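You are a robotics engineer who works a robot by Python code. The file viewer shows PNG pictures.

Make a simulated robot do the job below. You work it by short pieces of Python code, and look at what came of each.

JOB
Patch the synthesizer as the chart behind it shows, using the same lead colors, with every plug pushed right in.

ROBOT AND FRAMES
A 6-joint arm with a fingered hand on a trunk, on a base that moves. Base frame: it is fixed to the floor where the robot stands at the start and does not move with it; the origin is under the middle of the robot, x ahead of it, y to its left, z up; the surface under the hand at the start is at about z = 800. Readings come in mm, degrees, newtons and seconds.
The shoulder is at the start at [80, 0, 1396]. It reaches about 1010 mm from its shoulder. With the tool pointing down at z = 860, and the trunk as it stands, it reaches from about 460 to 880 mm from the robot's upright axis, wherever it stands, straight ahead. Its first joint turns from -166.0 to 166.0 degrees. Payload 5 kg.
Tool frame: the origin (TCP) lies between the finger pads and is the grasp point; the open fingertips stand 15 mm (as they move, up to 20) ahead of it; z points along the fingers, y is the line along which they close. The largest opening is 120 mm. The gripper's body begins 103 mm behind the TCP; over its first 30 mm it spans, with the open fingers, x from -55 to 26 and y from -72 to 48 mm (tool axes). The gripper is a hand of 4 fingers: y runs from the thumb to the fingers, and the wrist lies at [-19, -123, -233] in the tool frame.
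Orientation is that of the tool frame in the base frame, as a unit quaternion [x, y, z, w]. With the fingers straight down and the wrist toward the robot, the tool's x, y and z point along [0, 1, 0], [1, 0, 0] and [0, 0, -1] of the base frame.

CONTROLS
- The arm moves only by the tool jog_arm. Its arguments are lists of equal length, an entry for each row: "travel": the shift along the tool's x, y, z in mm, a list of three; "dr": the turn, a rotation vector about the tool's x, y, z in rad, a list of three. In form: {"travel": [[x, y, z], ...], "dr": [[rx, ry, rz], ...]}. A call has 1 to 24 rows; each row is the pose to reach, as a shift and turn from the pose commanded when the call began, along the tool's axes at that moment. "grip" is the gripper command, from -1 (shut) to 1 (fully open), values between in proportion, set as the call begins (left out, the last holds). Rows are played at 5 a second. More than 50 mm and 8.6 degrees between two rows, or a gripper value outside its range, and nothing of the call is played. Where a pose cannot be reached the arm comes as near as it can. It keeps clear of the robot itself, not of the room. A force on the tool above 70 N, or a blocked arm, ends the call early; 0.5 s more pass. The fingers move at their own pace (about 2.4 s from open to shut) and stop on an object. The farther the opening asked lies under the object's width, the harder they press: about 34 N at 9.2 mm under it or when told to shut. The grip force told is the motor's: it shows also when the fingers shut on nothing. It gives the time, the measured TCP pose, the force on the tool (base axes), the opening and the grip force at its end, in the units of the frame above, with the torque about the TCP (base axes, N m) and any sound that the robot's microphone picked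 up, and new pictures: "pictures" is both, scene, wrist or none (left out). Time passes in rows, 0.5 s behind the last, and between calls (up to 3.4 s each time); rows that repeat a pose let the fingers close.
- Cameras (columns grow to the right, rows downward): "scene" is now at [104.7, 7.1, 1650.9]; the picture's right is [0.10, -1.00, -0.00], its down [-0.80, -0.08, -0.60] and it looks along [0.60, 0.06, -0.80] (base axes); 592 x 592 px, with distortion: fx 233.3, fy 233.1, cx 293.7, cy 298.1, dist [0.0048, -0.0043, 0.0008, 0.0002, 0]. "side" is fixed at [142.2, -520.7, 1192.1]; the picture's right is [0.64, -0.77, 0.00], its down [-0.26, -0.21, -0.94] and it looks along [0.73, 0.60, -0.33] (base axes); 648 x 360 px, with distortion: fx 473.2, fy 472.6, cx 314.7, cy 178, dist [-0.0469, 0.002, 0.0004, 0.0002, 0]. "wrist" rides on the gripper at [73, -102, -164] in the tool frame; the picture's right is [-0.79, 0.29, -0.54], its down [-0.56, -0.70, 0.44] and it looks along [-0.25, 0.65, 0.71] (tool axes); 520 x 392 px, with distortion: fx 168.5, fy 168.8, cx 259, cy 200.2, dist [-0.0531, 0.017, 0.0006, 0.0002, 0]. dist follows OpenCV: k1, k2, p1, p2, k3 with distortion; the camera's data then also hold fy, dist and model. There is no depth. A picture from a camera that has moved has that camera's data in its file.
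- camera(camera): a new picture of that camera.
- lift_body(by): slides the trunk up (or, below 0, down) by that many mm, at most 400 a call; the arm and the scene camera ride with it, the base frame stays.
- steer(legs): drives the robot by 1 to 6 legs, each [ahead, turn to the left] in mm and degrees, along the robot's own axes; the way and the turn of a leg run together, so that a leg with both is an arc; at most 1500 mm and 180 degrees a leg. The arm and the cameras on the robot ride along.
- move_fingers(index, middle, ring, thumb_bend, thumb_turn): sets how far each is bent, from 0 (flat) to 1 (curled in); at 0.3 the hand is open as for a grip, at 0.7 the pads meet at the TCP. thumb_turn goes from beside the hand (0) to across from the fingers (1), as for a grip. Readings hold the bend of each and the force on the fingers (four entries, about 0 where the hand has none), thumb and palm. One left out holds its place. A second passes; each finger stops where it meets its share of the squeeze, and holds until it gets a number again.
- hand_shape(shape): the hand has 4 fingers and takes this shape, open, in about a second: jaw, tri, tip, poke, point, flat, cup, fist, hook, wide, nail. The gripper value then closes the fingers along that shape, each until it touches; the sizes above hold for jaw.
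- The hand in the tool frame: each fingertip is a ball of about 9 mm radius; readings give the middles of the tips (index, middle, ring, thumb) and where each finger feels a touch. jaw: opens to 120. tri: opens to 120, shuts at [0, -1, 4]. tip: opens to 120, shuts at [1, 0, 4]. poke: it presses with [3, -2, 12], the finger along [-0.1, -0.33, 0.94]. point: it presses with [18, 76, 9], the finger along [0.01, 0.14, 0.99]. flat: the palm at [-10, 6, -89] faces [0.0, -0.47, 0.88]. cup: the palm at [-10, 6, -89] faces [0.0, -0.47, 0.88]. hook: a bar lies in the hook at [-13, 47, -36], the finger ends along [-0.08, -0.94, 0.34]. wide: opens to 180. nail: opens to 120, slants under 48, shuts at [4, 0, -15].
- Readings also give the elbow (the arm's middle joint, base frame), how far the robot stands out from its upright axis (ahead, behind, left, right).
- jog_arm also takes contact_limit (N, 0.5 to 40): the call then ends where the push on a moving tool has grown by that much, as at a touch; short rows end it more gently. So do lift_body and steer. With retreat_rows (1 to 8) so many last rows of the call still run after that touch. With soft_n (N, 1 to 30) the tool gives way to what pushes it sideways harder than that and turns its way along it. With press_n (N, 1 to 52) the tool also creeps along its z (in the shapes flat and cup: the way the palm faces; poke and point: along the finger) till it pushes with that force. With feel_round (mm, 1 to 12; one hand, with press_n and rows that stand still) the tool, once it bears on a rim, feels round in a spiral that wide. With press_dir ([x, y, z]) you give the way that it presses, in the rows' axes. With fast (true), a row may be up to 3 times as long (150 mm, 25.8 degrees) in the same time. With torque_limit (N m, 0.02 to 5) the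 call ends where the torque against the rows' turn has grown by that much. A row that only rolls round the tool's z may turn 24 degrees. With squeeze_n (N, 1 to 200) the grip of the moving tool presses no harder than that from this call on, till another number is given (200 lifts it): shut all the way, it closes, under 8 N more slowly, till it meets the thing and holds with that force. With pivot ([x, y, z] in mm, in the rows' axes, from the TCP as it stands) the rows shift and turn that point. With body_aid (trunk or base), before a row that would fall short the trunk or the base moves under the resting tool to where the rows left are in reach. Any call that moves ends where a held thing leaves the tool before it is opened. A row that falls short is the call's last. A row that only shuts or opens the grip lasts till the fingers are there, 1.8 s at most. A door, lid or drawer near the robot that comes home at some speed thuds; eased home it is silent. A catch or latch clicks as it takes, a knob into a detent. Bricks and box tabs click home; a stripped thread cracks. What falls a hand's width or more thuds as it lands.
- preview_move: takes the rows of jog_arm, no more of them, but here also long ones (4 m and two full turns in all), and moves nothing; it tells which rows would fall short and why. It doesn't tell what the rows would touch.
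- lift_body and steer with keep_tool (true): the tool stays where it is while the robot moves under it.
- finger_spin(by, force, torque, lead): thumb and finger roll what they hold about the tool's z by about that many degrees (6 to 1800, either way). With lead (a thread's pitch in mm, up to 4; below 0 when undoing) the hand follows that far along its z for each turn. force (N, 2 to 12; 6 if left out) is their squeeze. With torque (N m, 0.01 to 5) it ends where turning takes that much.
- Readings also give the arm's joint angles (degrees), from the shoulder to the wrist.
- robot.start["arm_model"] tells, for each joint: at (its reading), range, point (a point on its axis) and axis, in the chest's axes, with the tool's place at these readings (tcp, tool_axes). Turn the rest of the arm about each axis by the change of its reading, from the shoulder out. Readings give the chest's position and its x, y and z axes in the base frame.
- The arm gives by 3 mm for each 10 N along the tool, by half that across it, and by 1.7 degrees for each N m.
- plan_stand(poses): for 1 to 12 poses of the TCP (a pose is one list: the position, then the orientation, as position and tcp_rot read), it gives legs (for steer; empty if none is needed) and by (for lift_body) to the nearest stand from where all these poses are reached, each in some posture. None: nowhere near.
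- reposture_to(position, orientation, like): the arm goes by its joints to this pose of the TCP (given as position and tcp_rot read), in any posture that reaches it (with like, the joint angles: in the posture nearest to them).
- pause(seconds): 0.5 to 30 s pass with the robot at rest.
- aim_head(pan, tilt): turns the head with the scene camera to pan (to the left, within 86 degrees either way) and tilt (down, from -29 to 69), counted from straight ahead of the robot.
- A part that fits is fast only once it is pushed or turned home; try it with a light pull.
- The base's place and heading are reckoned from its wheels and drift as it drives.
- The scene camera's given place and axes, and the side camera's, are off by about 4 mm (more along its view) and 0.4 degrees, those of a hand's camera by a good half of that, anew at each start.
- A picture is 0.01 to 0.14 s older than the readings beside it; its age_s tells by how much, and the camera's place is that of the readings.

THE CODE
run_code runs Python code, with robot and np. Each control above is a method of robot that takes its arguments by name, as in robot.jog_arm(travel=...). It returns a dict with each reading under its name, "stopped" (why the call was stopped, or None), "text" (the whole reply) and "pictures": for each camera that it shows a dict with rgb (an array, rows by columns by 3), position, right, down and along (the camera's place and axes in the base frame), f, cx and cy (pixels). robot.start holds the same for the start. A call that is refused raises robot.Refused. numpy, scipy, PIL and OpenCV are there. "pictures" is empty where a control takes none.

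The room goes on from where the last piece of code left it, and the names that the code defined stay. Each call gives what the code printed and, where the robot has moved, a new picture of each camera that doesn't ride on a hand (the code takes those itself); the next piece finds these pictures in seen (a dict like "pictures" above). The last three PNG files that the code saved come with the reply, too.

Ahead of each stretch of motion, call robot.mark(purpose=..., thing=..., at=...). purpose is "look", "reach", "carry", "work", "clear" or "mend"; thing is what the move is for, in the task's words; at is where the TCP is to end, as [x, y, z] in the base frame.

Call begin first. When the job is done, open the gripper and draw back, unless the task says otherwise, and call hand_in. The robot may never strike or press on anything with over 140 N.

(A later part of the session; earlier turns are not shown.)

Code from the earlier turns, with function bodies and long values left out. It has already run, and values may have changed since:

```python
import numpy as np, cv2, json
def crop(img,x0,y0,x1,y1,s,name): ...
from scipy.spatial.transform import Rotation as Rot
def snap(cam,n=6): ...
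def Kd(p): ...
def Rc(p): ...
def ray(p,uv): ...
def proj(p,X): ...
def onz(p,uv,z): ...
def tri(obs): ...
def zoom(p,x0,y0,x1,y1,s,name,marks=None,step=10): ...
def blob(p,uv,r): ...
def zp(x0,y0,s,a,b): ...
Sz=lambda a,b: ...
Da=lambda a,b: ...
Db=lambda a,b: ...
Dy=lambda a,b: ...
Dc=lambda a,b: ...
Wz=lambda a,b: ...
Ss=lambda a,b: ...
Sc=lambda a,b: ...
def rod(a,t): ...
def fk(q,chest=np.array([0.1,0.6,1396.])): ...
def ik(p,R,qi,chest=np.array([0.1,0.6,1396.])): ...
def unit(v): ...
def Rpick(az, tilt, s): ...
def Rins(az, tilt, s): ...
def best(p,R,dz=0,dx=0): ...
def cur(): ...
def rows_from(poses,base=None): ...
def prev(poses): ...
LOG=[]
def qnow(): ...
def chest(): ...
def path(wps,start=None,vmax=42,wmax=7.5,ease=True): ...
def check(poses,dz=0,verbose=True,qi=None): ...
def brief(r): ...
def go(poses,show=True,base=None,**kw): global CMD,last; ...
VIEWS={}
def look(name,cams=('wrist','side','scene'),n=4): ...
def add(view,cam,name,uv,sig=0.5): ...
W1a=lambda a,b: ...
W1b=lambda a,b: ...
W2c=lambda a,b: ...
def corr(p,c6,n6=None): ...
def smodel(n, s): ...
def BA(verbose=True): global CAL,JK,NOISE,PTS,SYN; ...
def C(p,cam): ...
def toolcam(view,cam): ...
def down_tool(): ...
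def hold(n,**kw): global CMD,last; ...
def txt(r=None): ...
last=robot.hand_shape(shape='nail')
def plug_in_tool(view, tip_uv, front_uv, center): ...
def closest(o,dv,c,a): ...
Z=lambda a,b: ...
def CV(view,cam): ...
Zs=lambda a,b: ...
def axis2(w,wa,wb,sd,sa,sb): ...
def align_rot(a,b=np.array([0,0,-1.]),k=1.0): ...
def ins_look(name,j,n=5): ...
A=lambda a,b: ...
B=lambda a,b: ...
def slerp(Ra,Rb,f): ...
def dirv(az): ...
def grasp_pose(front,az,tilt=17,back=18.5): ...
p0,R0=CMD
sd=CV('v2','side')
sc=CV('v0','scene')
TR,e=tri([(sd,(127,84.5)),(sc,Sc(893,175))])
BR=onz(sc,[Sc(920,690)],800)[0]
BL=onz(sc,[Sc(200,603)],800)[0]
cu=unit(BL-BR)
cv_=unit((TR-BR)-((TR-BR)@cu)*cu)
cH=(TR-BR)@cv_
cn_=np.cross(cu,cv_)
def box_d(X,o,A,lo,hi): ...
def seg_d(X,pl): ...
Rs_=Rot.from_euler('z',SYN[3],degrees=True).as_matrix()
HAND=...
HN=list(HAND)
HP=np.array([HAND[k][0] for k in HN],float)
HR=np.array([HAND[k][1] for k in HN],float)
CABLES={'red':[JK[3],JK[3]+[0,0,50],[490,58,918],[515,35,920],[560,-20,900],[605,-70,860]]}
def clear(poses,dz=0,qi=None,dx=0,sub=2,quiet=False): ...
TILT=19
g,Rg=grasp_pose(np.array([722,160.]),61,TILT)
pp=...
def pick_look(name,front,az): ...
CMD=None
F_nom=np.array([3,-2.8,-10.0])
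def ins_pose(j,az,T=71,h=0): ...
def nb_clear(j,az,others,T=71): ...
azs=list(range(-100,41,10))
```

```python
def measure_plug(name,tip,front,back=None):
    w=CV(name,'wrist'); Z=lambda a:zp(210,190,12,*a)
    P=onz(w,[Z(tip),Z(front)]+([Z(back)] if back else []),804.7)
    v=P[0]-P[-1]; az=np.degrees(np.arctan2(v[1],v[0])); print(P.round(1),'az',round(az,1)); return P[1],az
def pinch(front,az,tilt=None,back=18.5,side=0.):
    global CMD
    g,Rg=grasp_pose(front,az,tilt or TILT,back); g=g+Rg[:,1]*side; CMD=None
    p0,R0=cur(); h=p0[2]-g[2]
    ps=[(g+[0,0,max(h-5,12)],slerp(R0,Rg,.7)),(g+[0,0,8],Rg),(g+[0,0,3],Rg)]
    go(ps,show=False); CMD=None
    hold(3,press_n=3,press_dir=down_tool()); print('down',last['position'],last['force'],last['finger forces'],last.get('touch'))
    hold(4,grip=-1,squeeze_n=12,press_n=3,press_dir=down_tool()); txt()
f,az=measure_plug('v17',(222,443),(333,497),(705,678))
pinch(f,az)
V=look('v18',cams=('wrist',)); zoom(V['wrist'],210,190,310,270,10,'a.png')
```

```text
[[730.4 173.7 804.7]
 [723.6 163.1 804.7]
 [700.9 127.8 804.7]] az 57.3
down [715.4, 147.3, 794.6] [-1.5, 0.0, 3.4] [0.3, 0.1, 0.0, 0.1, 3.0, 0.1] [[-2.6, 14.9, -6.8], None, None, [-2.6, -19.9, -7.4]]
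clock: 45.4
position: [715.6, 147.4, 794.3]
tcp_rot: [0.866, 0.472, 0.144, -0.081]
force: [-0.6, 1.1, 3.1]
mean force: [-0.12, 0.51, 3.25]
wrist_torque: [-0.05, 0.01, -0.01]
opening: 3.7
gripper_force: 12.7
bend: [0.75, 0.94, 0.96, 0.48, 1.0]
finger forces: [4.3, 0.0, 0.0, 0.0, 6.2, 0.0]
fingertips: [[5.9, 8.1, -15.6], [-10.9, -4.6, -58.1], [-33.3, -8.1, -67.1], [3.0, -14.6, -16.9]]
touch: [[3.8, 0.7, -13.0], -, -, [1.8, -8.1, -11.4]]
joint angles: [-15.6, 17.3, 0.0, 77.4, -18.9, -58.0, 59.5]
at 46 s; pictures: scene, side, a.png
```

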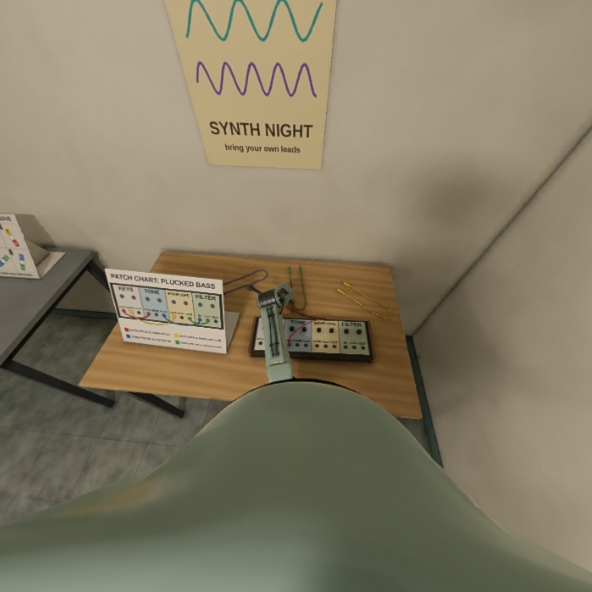

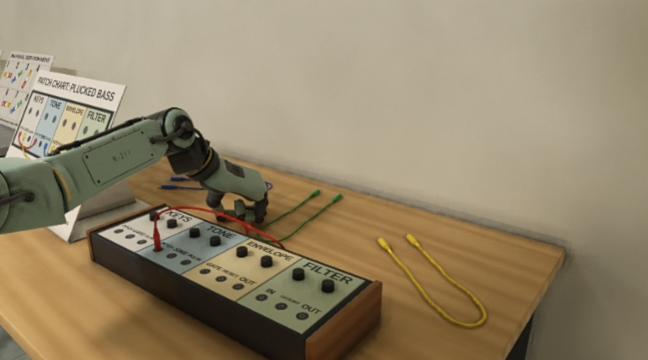

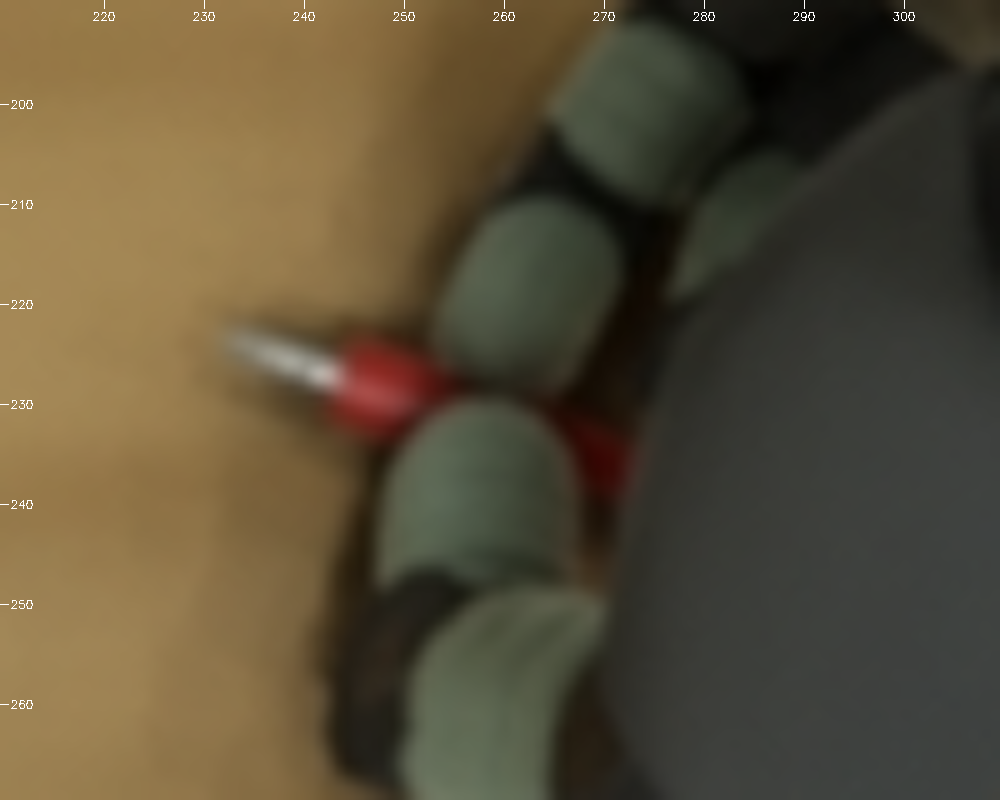

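```python
JOFF=np.array([-0.8,-0.2,0.])
def pose_for(j,az,a_t,tip_t,h,T=None):
    T=np.degrees(np.arctan2(a_t[0],a_t[2]))
    R=Rins(az,T,1); R=align_rot(R@a_t)@R
    return JK[j]+JOFF+[0,0,h]-R@tip_t,R
a_t=unit([0.955,-0.04,0.29]); F_t=np.array([20.3,-3.3,-4.6]); tip_t=F_t+14*a_t
target,Ri=pose_for(0,-72,a_t,tip_t,14)
p0,R0=cur()
pp=[(p0+[0,0,5],R0),(p0+[0,0,14],R0)]+path([(p0+[-8,-5,60],R0),(np.array([640,112,920.]),slerp(R0,Ri,.2)),(np.array([545,105,950.]),slerp(R0,Ri,.55)),(np.array([487,140,935.]),slerp(R0,Ri,.93)),(target+[0,0,12],Ri),(target,Ri)],start=(p0+[0,0,14],R0),vmax=34,wmax=7.5)
clear(pp); print(len(pp),prev(pp))
```

```text
ik err 0.0 q min [-57.   0.  78. -78. -92.   5.] q max [-15.  17. 115. -17. -59.  59.] end [-57.   1.  94. -78. -92.   7.]
{'chart': (32.1, 'iMCP', 18), 'strut': (52.9, 'palm', 18), 'synth': (36.9, 'ttip', 18), 'knobs': (45.0, 'iDIP', 18), 'table': (5.4, 'itip', 0), 'wall': (238.4, 'iPIP', 1), 'red': (52.4, 'fa3', 0)}
19 every row is in reach
fingertips at the last pose, as now bent (base frame): [[481.0, 176.0, 896.0], [457.0, 208.0, 925.0], [451.0, 208.0, 948.0], [459.0, 170.0, 899.0]]
at 46 s; pictures: scene, side
```

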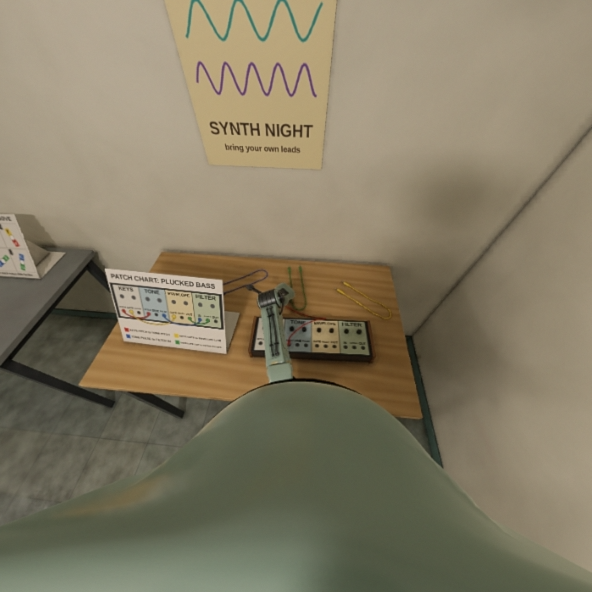

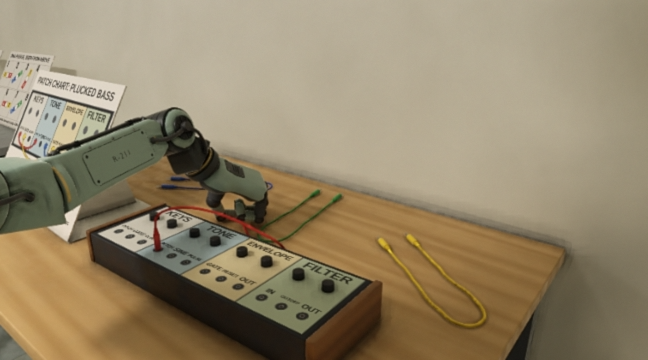

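```python
target,Ri=pose_for(0,-66,a_t,tip_t,14)
pp=[(p0+[0,0,5],R0),(p0+[0,0,14],R0)]+path([(p0+[-8,-5,60],R0),(np.array([640,112,920.]),slerp(R0,Ri,.2)),(np.array([545,105,950.]),slerp(R0,Ri,.55)),(np.array([487,140,935.]),slerp(R0,Ri,.93)),(target+[0,0,12],Ri),(target,Ri)],start=(p0+[0,0,14],R0),vmax=34,wmax=7.5)
robot.mark(purpose='carry',thing='second red plug to KEYS PITCH',at=target.round().tolist())
CMD=None; go(pp,show=False); txt(); CMD=None
def hover_look(name,j,n=6):
    global SU
    V=look(name,cams=('wrist','side'),n=n); w=CV(name,'wrist'); sd=CV(name,'side'); p,R=cur()
    u=proj(sd,JK[j])[0]; SU=(int(u[0]-30),int(u[1]-55))
    zoom(w,210,195,290,255,13,'a.png',marks=proj(w,[JK[j],p+R@tip_t,p+R@F_t]))
    zoom(sd,SU[0],SU[1],SU[0]+60,SU[1]+65,14,'b.png',marks=proj(sd,[JK[j],p+R@tip_t,p+R@F_t]))
hover_look('v19',0)
```

```text
clock: 49.8
position: [478.9, 159.3, 896.9]
tcp_rot: [0.448, 0.666, -0.312, 0.509]
force: [0.0, 0.5, -0.2]
wrist_torque: [-0.02, 0.02, -0.02]
opening: 1.3
gripper_force: 5.4
bend: [0.75, 1.0, 1.0, 0.48, 1.0]
finger forces: [6.4, 0.0, 0.0, 0.0, 6.2, 0.0]
fingertips: [[4.6, 8.8, -14.3], [-10.4, -2.7, -70.3], [-32.9, -5.2, -78.4], [4.1, -14.6, -16.7]]
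touch: [[1.5, 1.5, -7.8], -, -, [3.1, -7.1, -9.7]]
joint angles: [-57.7, -2.3, 0.0, 97.2, -77.8, -86.2, 6.3]
at 51 s; pictures: scene, side, a.png, b.png
```

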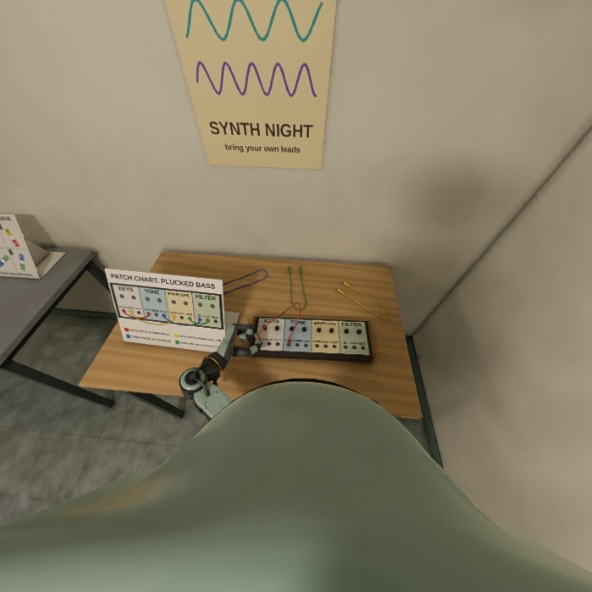

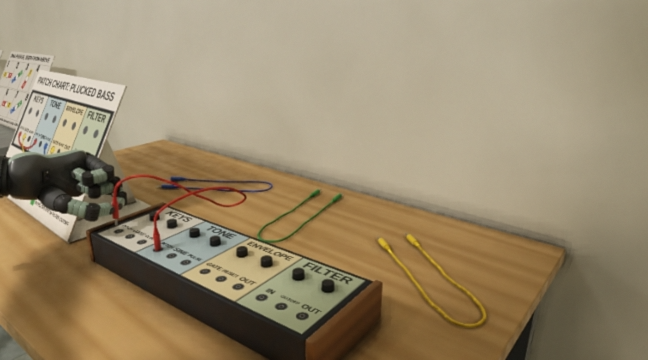

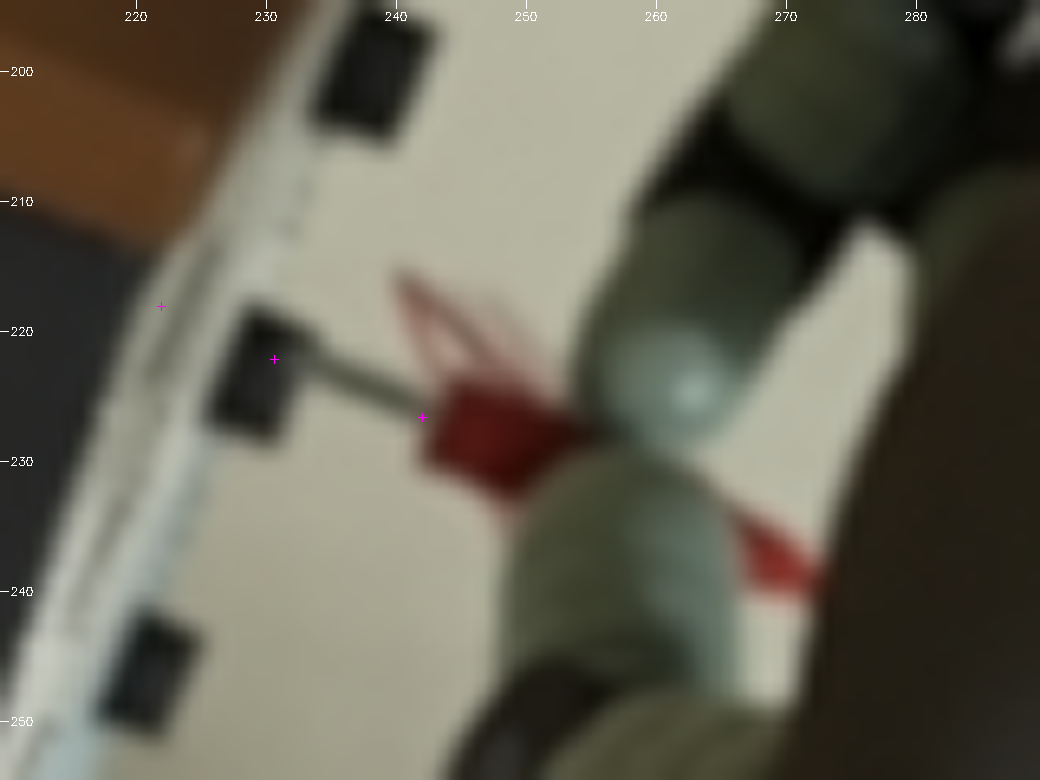

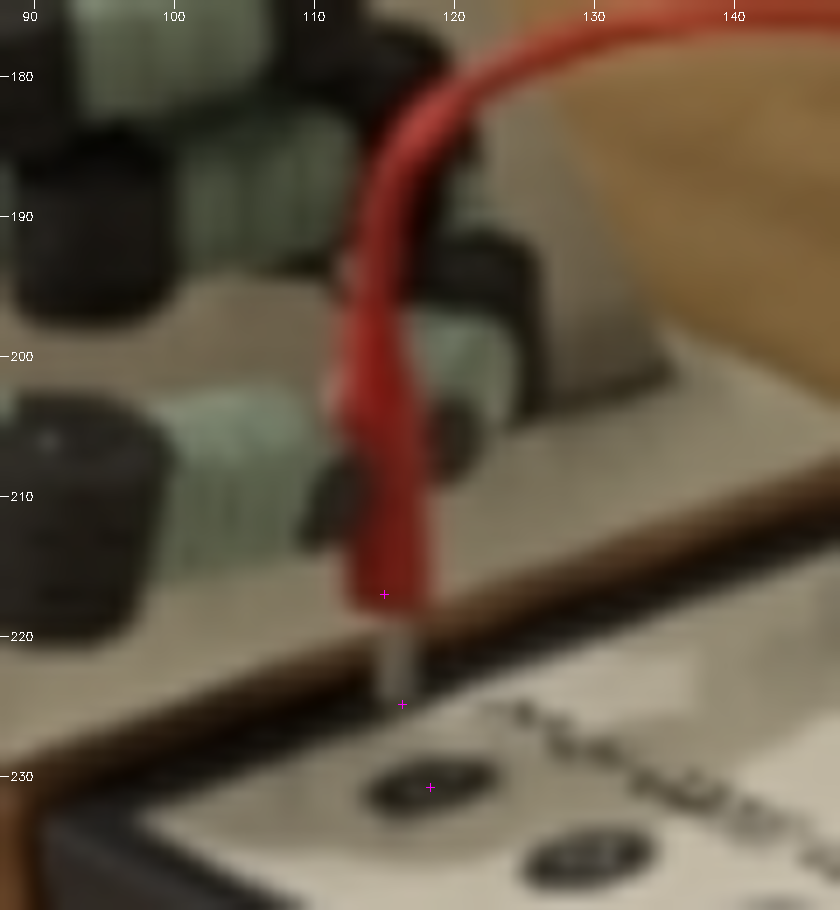

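```python
def plug_pose(name,wtip,wfront,wback,stip,sfront,sback):
    global a_t,F_t,tip_t
    w=CV(name,'wrist'); sd=CV(name,'side'); r=VIEWS[name]['r']; p=np.array(r['position']); R=Rot.from_quat(r['tcp_rot']).as_matrix()
    Z=lambda a:zp(210,195,13,*a); S=lambda a:zp(SU[0],SU[1],14,*a)
    F,e=tri([(w,Z(wfront)),(sd,S(sfront))]); a=axis2(w,Z(wtip),Z(wback),sd,S(stip),S(sback))
    a_t=R.T@a; F_t=R.T@(F-p); tip_t=F_t+14*a_t
    print('front',F.round(1),e,'axis',a.round(3),'lean',np.degrees(np.arccos(-a[2])).round(1),'tool',a_t.round(3),F_t.round(1)); return F,a
def enter(j,k=.9,lim=3.5,off=None):
    global CMD
    p,R=cur(); Rn=align_rot(R@a_t,k=k)@R; t=JK[j]+(JOFF if off is None else off)-Rn@tip_t; CMD=None
    print('camera height',(t+Rn@HP[HN.index('camb')])[2]-14-20-799.5,'tilt',np.degrees(np.arccos(-Rn[2,2])))
    h=(p+R@tip_t-JK[j])[2]
    ps=[(t+[0,0,max(5,h*.6)],slerp(R,Rn,.7)),(t+[0,0,4],Rn),(t+[0,0,2.5],Rn)]+[(t+[0,0,z],Rn) for z in (1,-.5,-2,-3.5,-5,-6.5,-8)]
    go(ps,show=False,contact_limit=lim) ; CMD=None
    p,R=cur(); print('tip rel jack',(p+R@tip_t-JK[j]).round(1),last['force'])
F,a=plug_pose('v19',(300,352),(432,422),(800,578),(398,702),(389,603),(374,320))
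print(F+14*a-JK[0])
robot.mark(purpose='work',thing='second red plug into KEYS PITCH',at=(cur()[0]-[0,0,25]).round().tolist())
enter(0); ins_look('v20',0)
```

```text
front [472.5 167.  878.7] [array([-0.9,  0. ]), array([-0.1, -0.6])] axis [-0.044  0.091 -0.995] lean 5.8 tool [ 0.981 -0.044  0.19 ] [20.  -3.5 -4. ]
[-2.04341138  0.99950068 11.21625687]
camera height 6.968732104163109 tilt 78.48328064565791
clock: 53.2
position: [479.3, 160.3, 882.1]
tcp_rot: [0.435, 0.643, -0.328, 0.539]
force: [0.7, 0.2, 1.6]
wrist_torque: [0.01, -0.03, 0.01]
opening: 0.6
gripper_force: 10.8
shape: nail
bend: [0.75, 1.0, 1.0, 0.48, 1.0]
finger forces: [8.8, 0.0, 0.0, 0.0, 8.2, 0.0]
fingertips: [[7.6, 8.0, -13.8], [-10.4, -2.7, -70.3], [-32.9, -5.2, -78.4], [4.1, -14.6, -16.7]]
touch: [[3.6, 1.8, -9.1], -, -, [1.8, -7.2, -8.4]]
joint angles: [-58.5, -1.3, 0.0, 90.4, -82.3, -86.4, 9.7]
elbow: [93.2, 26.1, 986.9]
joints allow a turn about the tool's z of: [60.0, -90.0]
trunk travel left (down, up): [-675.0, 165.0]
robot x, y, heading: [2.1, 0.3, 0.1]
stands out: [519.0, 296.0, 369.0, 338.0]
chest position: [-1.0, 1.4, 1395.4]
chest axes: [[1.0, 0.0, 0.0001], [0.0, 1.0, 0.0], [-0.0001, 0.0, 1.0]]
head pan, tilt: [5.6, 53.1]
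stopped in row 10: the force on the tool changed by as much as was asked; the commanded pose now lies on the row's line, as far along as the tool got
tip rel jack [-0.3 -0.5 -4.4] [0.7, 0.2, 1.6]
front above panel (if not slipped) [-0.3 -0.7  9.6]
at 53 s; pictures: scene, side, a.png
```

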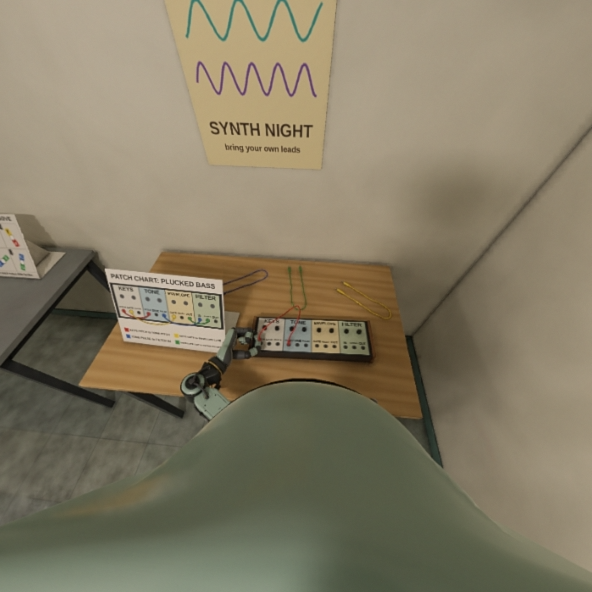

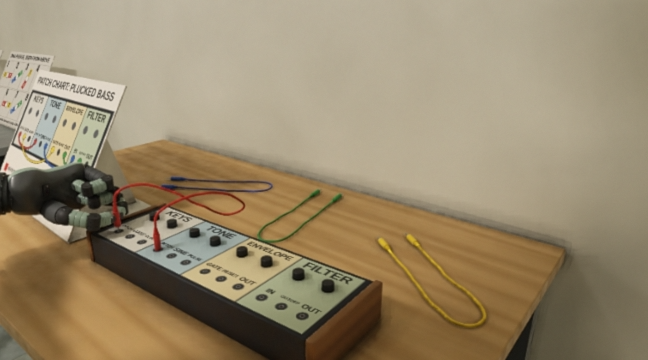

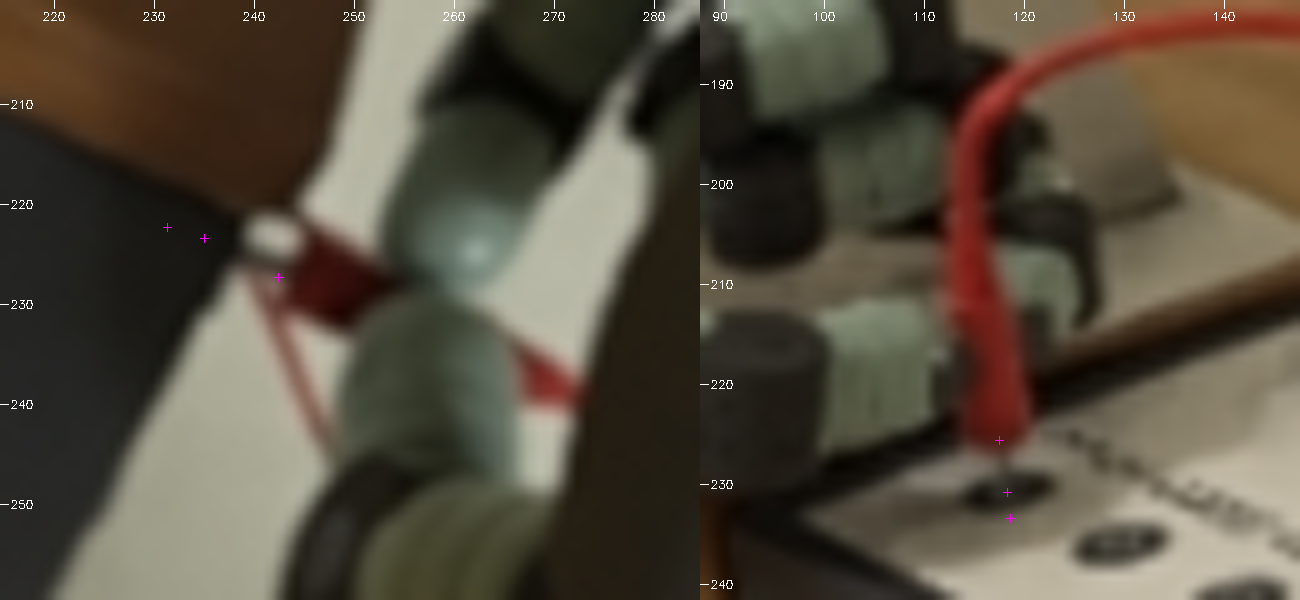

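```python
def seat(n=11,force=18,untilt=0.):
    global last,CMD
    CMD=None; p,R=cur()
    # untilt: turn about the pinch axis so that the wrist rises
    dr=[[0,-np.radians(untilt)*min(1,(i+1)/4),0] for i in range(n)]
    Rn=R@Rot.from_rotvec(dr[-1]).as_matrix()
    if untilt and Rn[2,2]>R[2,2]: dr=[[0,-x[1],0] for x in dr]
    kw=dict(pivot=F_nom.tolist()) if untilt else {}
    last=robot.jog_arm(travel=[[0,0,0]]*n,dr=dr,squeeze_n=25,press_n=force,press_dir=down_tool(),**kw); LOG.append(last); txt()
seat(12,18,3)
ins_look('v21',0)
```

```text
clock: 55.7
position: [478.9, 161.0, 871.0]
tcp_rot: [0.445, 0.657, -0.315, 0.521]
force: [-0.4, -1.7, 17.8]
mean force: [-0.55, -0.72, 12.7]
wrist_torque: [0.15, 0.07, -0.02]
opening: 0.0
gripper_force: 25.2
bend: [0.75, 1.0, 1.0, 0.48, 1.0]
finger forces: [24.7, 0.0, 0.1, 0.0, 22.3, 0.0]
fingertips: [[4.8, 7.6, -12.1], [-10.4, -2.7, -70.3], [-32.9, -5.2, -78.4], [1.6, -12.8, -16.0]]
touch: [[1.1, 1.7, -6.8], -, -, [0.2, -5.4, -9.3]]
joint angles: [-58.0, -1.5, 0.0, 90.3, -79.9, -85.5, 11.9]
heard: snap
front above panel (if not slipped) [-1.1  1.  -1.1]
at 56 s; pictures: scene, side, a.png
```

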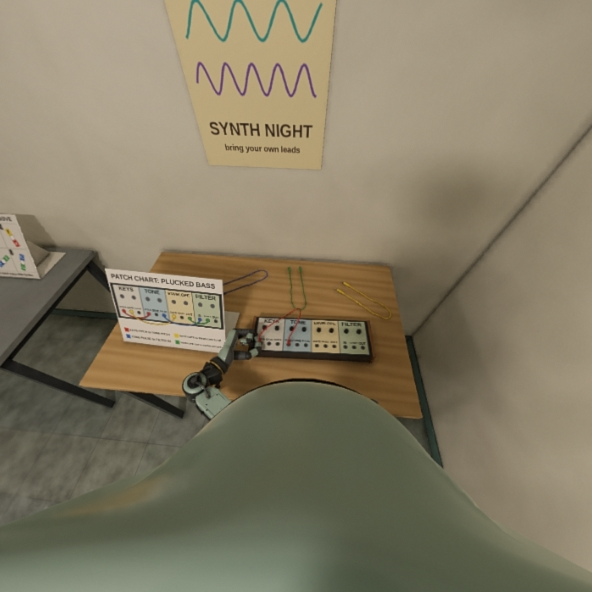

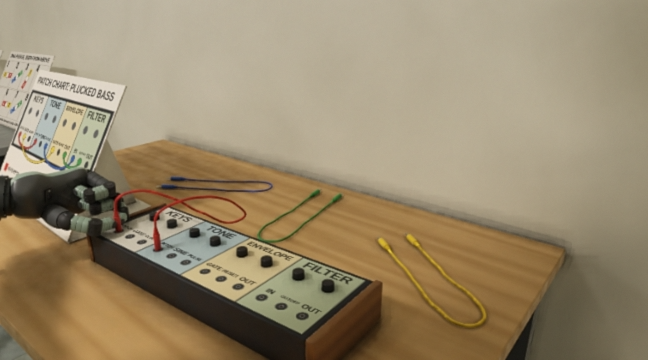

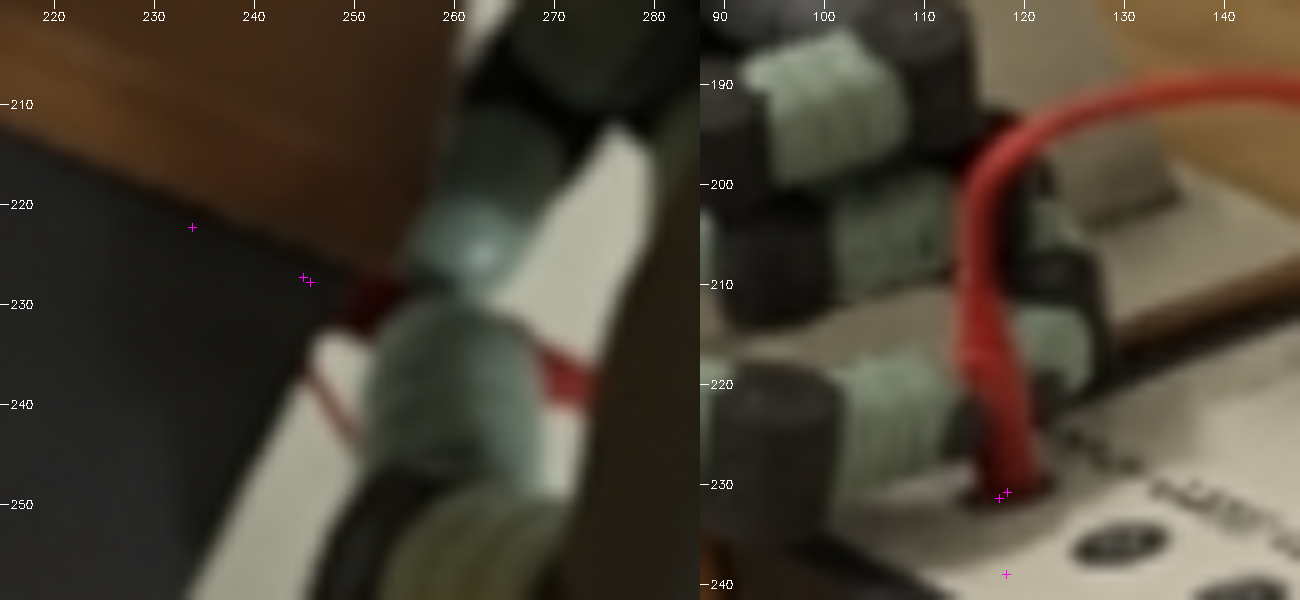

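```python
def pull_release(opening=22,pull=3.0):
    global CMD
    CMD=None; p,R=cur(); f=np.array(last['force']); dv=np.r_[f[:2]*0.3,(f[2]+pull)*0.44]
    go([(p+dv*.4,R),(p+dv*.8,R),(p+dv,R),(p+dv,R)],show=False); print('pull',last['position'],last['force'],[l for l in last['text'].split('\n') if 'heard' in l])
    return last['force'][2]
def release(opening=22,thing='plug'):
    global CMD
    p,R=CMD; fz=last['force'][2]
    robot.mark(purpose='clear',thing=thing,at=cur()[0].round().tolist())
    go([(p+[0,0,np.clip(fz*0.4,-2,2)],R)]*3,show=False,grip=opening/60-1); CMD=None; print('open',last['opening'],last['force'],last['finger forces'])
fz=pull_release()
release(24,'red plug in KEYS PITCH')
V=look('v22',cams=('side','scene'),n=6)
zoom(V['side'],90,165,350,275,5,'a.png',step=20); zoom(V['scene'],240,255,350,355,9,'b.png')
for nm,fr,az in [('g2',(932.3,57.6),10),('g1',(923.2,111.8),9),('b1',(712,414.4),118),('b2',(759,446.9),118),('y1',(802.5,-126.9),57),('y2',(846.8,-158.9),57)]:
    g,Rg=grasp_pose(np.array(fr),az,TILT)
    for dx,dz in [(0,0),(0,-100),(0,-200),(0,-300),(60,-100),(100,-50),(100,-100),(150,0),(150,-50)]:
        q,e,el=best(g,Rg,dz,dx)
        if e<1: print(nm,dx,dz,q,e,el)
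```

```text
pull [479.5, 160.4, 872.2] [-0.8, 0.0, -7.8] []
open 22.8 [0.8, 0.1, 0.4] [0.0, 0.1, 0.0, 0.0, 0.0, 0.0]
g2 0 -300 [-12.  70.  28. -38. -83.  98.] 0.0 [467.  85. 996.]
g2 60 -100 [-13.  52.  33. -40. -73. 108.] 0.0 [ 476.   80. 1076.]
g2 100 -50 [-14.  43.  42. -40. -74. 108.] 0.0 [ 476.   76. 1074.]
g2 100 -100 [-14.  42.  53. -39. -81. 102.] 0.0 [ 470.   74. 1017.]
g2 150 0 [-15.  34.  51. -40. -74. 110.] 0.0 [ 479.   69. 1079.]
g2 150 -50 [-15.  32.  61. -39. -81. 104.] 0.0 [ 472.   67. 1023.]
g1 0 -300 [-17.  76.  15. -40. -81. 107.] 0.0 [ 468.  117. 1038.]
g1 60 -100 [-18.  56.  25. -41. -74. 115.] 0.0 [ 481.  112. 1100.]
g1 100 -50 [-19.  46.  37. -41. -76. 115.] 0.0 [ 480.  105. 1089.]
g1 100 -100 [-19.  44.  49. -40. -84. 108.] 0.0 [ 472.  102. 1028.]
g1 150 0 [-21.  36.  46. -41. -77. 116.] 0.0 [ 484.   97. 1090.]
g1 150 -50 [-21.  34.  58. -40. -84. 109.] 0.0 [ 475.   94. 1032.]
b1 0 0 [-24.  45.  30.  28. -40. -13.] 0.0 [ 368.  129. 1135.]
b1 0 -100 [-24.  40.  57.  20. -60.  -2.] 0.0 [ 345.  119. 1008.]
b1 0 -200 [-24.  42.  69.  18. -74.   4.] 0.0 [355. 124. 920.]
b1 0 -300 [-24.  48.  76.  18. -86.   7.] 0.0 [379. 135. 852.]
b1 60 -100 [-27.  30.  73.  17. -67.   3.] 0.0 [353. 107. 964.]
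b1 100 -50 [-28.  24.  75.  17. -62.   4.] 0.0 [357.  96. 990.]
b1 100 -100 [-28.  25.  82.  16. -69.   6.] 0.0 [362.  99. 943.]
b1 150 0 [-31.  17.  77.  16. -56.   5.] 0.0 [ 365.   82. 1019.]
b1 150 -50 [-31.  17.  85.  15. -64.   8.] 0.0 [366.  83. 969.]
b2 0 -100 [-25.  56.  24.  24. -45.  -8.] 0.0 [ 406.  153. 1101.]
b2 0 -200 [-25.  53.  48.  19. -64.   1.] 0.0 [395. 148. 980.]
b2 0 -300 [-25.  57.  57.  17. -77.   5.] 0.0 [408. 154. 906.]
b2 60 -100 [-27.  40.  56.  18. -59.   1.] 0.0 [ 400.  135. 1010.]
b2 100 -50 [-29.  34.  59.  18. -55.   2.] 0.0 [ 406.  126. 1029.]
b2 100 -100 [-29.  34.  67.  16. -63.   5.] 0.0 [406. 126. 979.]
b2 150 0 [-32.  27.  63.  17. -51.   4.] 0.0 [ 415.  114. 1049.]
b2 150 -50 [-32.  26.  72.  15. -60.   7.] 0.0 [413. 113. 998.]
y1 0 0 [ 15.  31.  55.   5. -46.  22.] 0.0 [ 316.  -64. 1068.]
y1 0 -100 [ 15.  31.  73.   4. -63.  23.] 0.0 [313. -64. 966.]
y1 0 -200 [ 15.  35.  83.   4. -77.  25.] 0.0 [333. -69. 883.]
y1 0 -300 [ 15.  41.  89.   4. -90.  25.] 0.0 [367. -79. 816.]
y1 60 -100 [ 17.  22.  87.   5. -68.  22.] 0.0 [321. -55. 934.]
y1 100 -50 [ 19.  15.  88.   7. -63.  20.] 0.0 [318. -46. 964.]
y1 100 -100 [ 19.  17.  95.   6. -71.  21.] 0.0 [327. -49. 918.]
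y1 150 0 [ 21.   8.  90.   9. -58.  17.] 0.0 [320. -33. 999.]
y1 150 -50 [ 21.   9.  97.   8. -66.  18.] 0.0 [325. -35. 950.]
y2 0 0 [ 17.  45.  29.   9. -34.  17.] 0.0 [ 382.  -92. 1136.]
y2 0 -100 [ 17.  40.  57.   6. -56.  21.] 0.0 [ 357.  -85. 1008.]
y2 0 -200 [ 17.  42.  69.   5. -71.  22.] 0.0 [368. -88. 920.]
y2 0 -300 [ 17.  48.  76.   5. -83.  23.] 0.0 [393. -96. 852.]
y2 60 -100 [ 19.  30.  74.   7. -64.  20.] 0.0 [364. -76. 962.]
y2 100 -50 [ 20.  23.  77.   8. -60.  18.] 0.0 [364. -67. 987.]
y2 100 -100 [ 20.  24.  84.   8. -67.  19.] 0.0 [370. -70. 941.]
y2 150 0 [ 22.  16.  79.  10. -55.  14.] 0.0 [ 368.  -56. 1015.]
y2 150 -50 [ 22.  16.  87.   9. -63.  16.] 0.0 [370. -57. 966.]
at 58 s; pictures: scene, side, a.png, b.png
```

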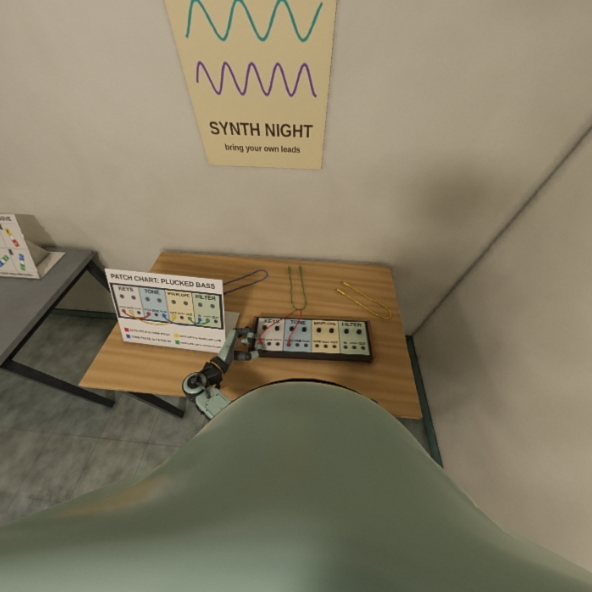

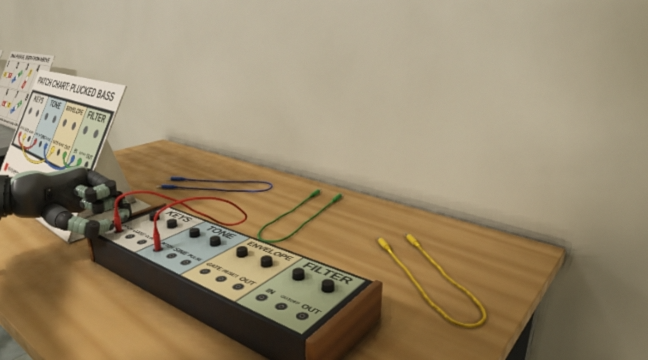

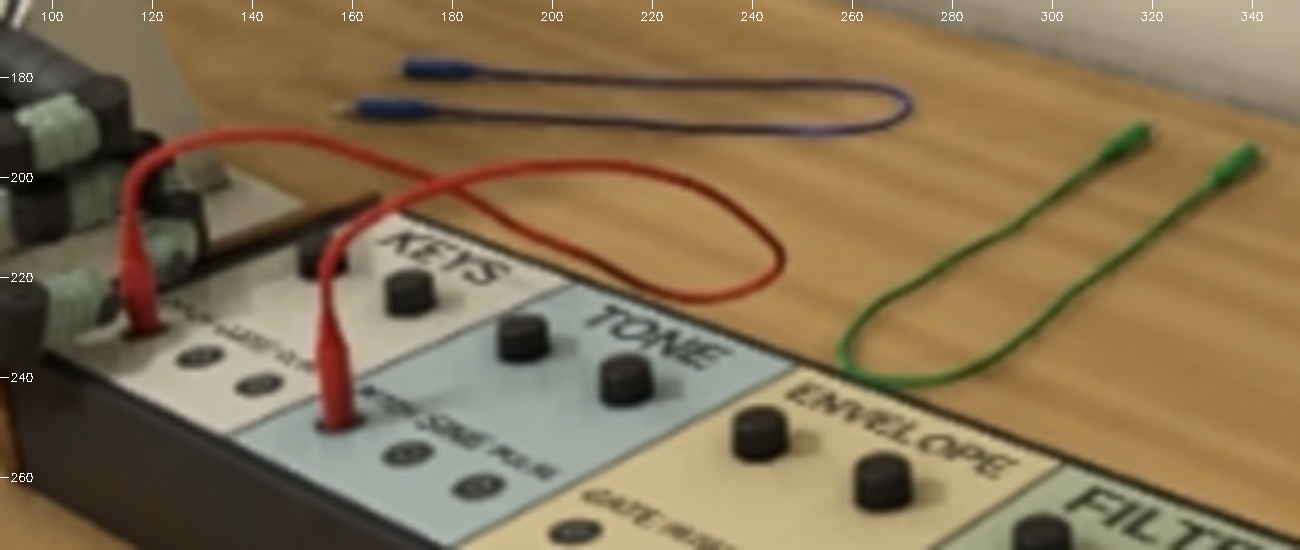

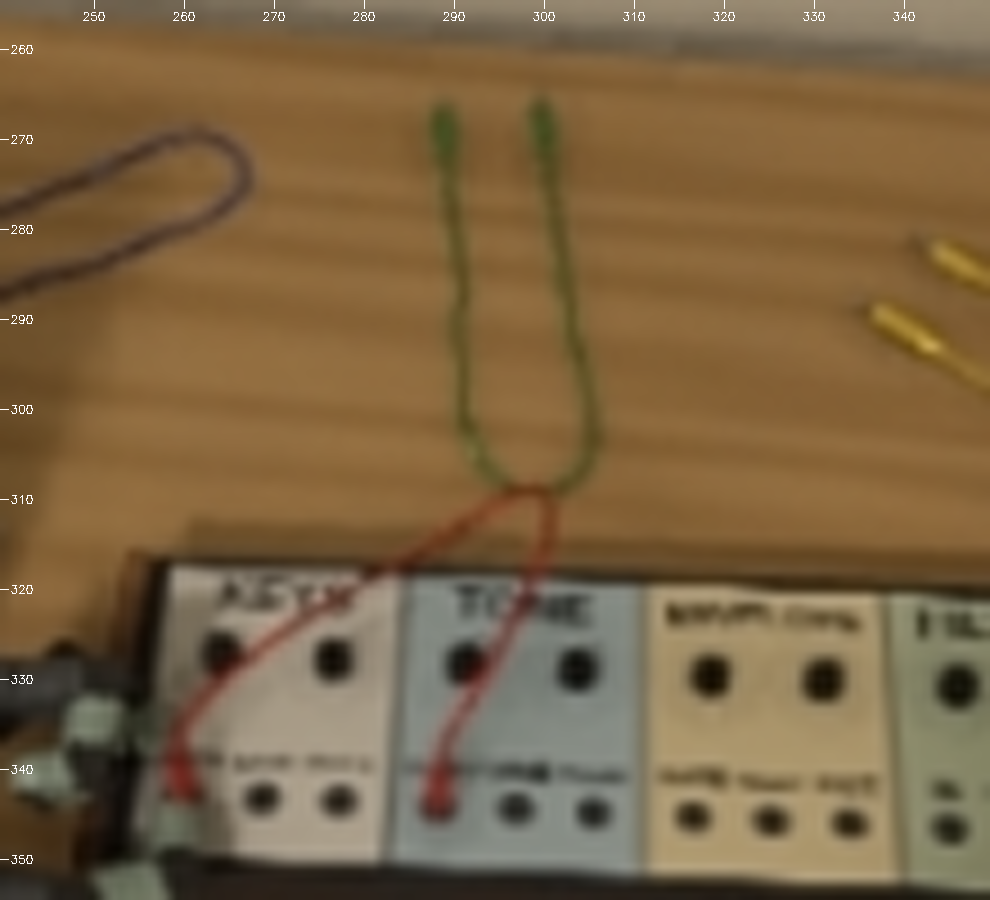

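```python
sc=CV('v22','scene'); sd=CV('v22','side')
zoom(sc,60,350,260,450,6,'a.png'); zoom(sd,470,230,590,360,7,'b.png'); zoom(sc,380,300,480,480,5,'c.png')
print(onz(sc,[(183,417),(186,410)],0).round(0), onz(sc,[(80,386),(421,418),(389,266),(160,251)],799.5).round(0), onz(sd,[(567,249),(165,139)],799.5).round(0))
A=lambda a,b:zp(90,165,5,a,b); B=lambda a,b:zp(240,255,9,a,b)
def cable3d(sd,spts,sc,cpts):
    # for each side pixel, the point on its ray whose scene projection lies nearest the scene polyline
    out=[]
    for uv in spts:
        v=ray(sd,uv)[0]; t=np.arange(450,1300,2.); X=sd['position']+t[:,None]*v; X=X[X[:,2]>799]
        u=proj(sc,X); dd=seg_d(np.c_[u,np.zeros(len(u))],np.c_[cpts,np.zeros(len(cpts))]); out.append(X[dd.argmin()])
    return np.array(out)
r1=cable3d(sd,[A(*x) for x in [(150,165),(200,143),(290,135),(380,160),(450,190),(530,235),(620,275),(700,299)]],sc,[B(*x) for x in [(178,760),(185,722),(240,665),(330,605),(420,550),(490,502),(530,489)]])
r2=cable3d(sd,[A(*x) for x in [(335,250),(380,208),(450,182),(580,164),(690,182),(760,228),(780,260)]],sc,[B(*x) for x in [(438,790),(447,740),(490,665),(525,600),(550,540),(548,497),(530,489)]])
print(r1.round(0),r2.round(0))
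g,Rg=grasp_pose(np.array([932.3,57.6]),10,TILT)
print(robot.plan_stand(poses=[list(g)+list(Rot.from_matrix(Rg).as_quat())])['text'])
```

```text
[[314. 733.   0.]
 [356. 729.   0.]] [[ 272.  781.  799.]
 [ 287. -397.  800.]
 [ 984. -392.  800.]
 [ 973.  808.  799.]] [[ 985. -397.  800.]
 [ 972.  788.  800.]]
[[481. 159. 912.]
 [493. 148. 919.]
 [514. 130. 919.]
 [536. 116. 907.]
 [555. 106. 894.]
 [578.  97. 872.]
 [604.  84. 852.]
 [627.  71. 838.]] [[482.  57. 911.]
 [494.  50. 922.]
 [513.  43. 926.]
 [551.  30. 923.]
 [590.  27. 906.]
 [620.  29. 879.]
 [635.  37. 860.]]
legs: [[225.0, 0.0]]
by: -100.0
at 58 s; pictures: scene, side, a.png, b.png, c.png
```

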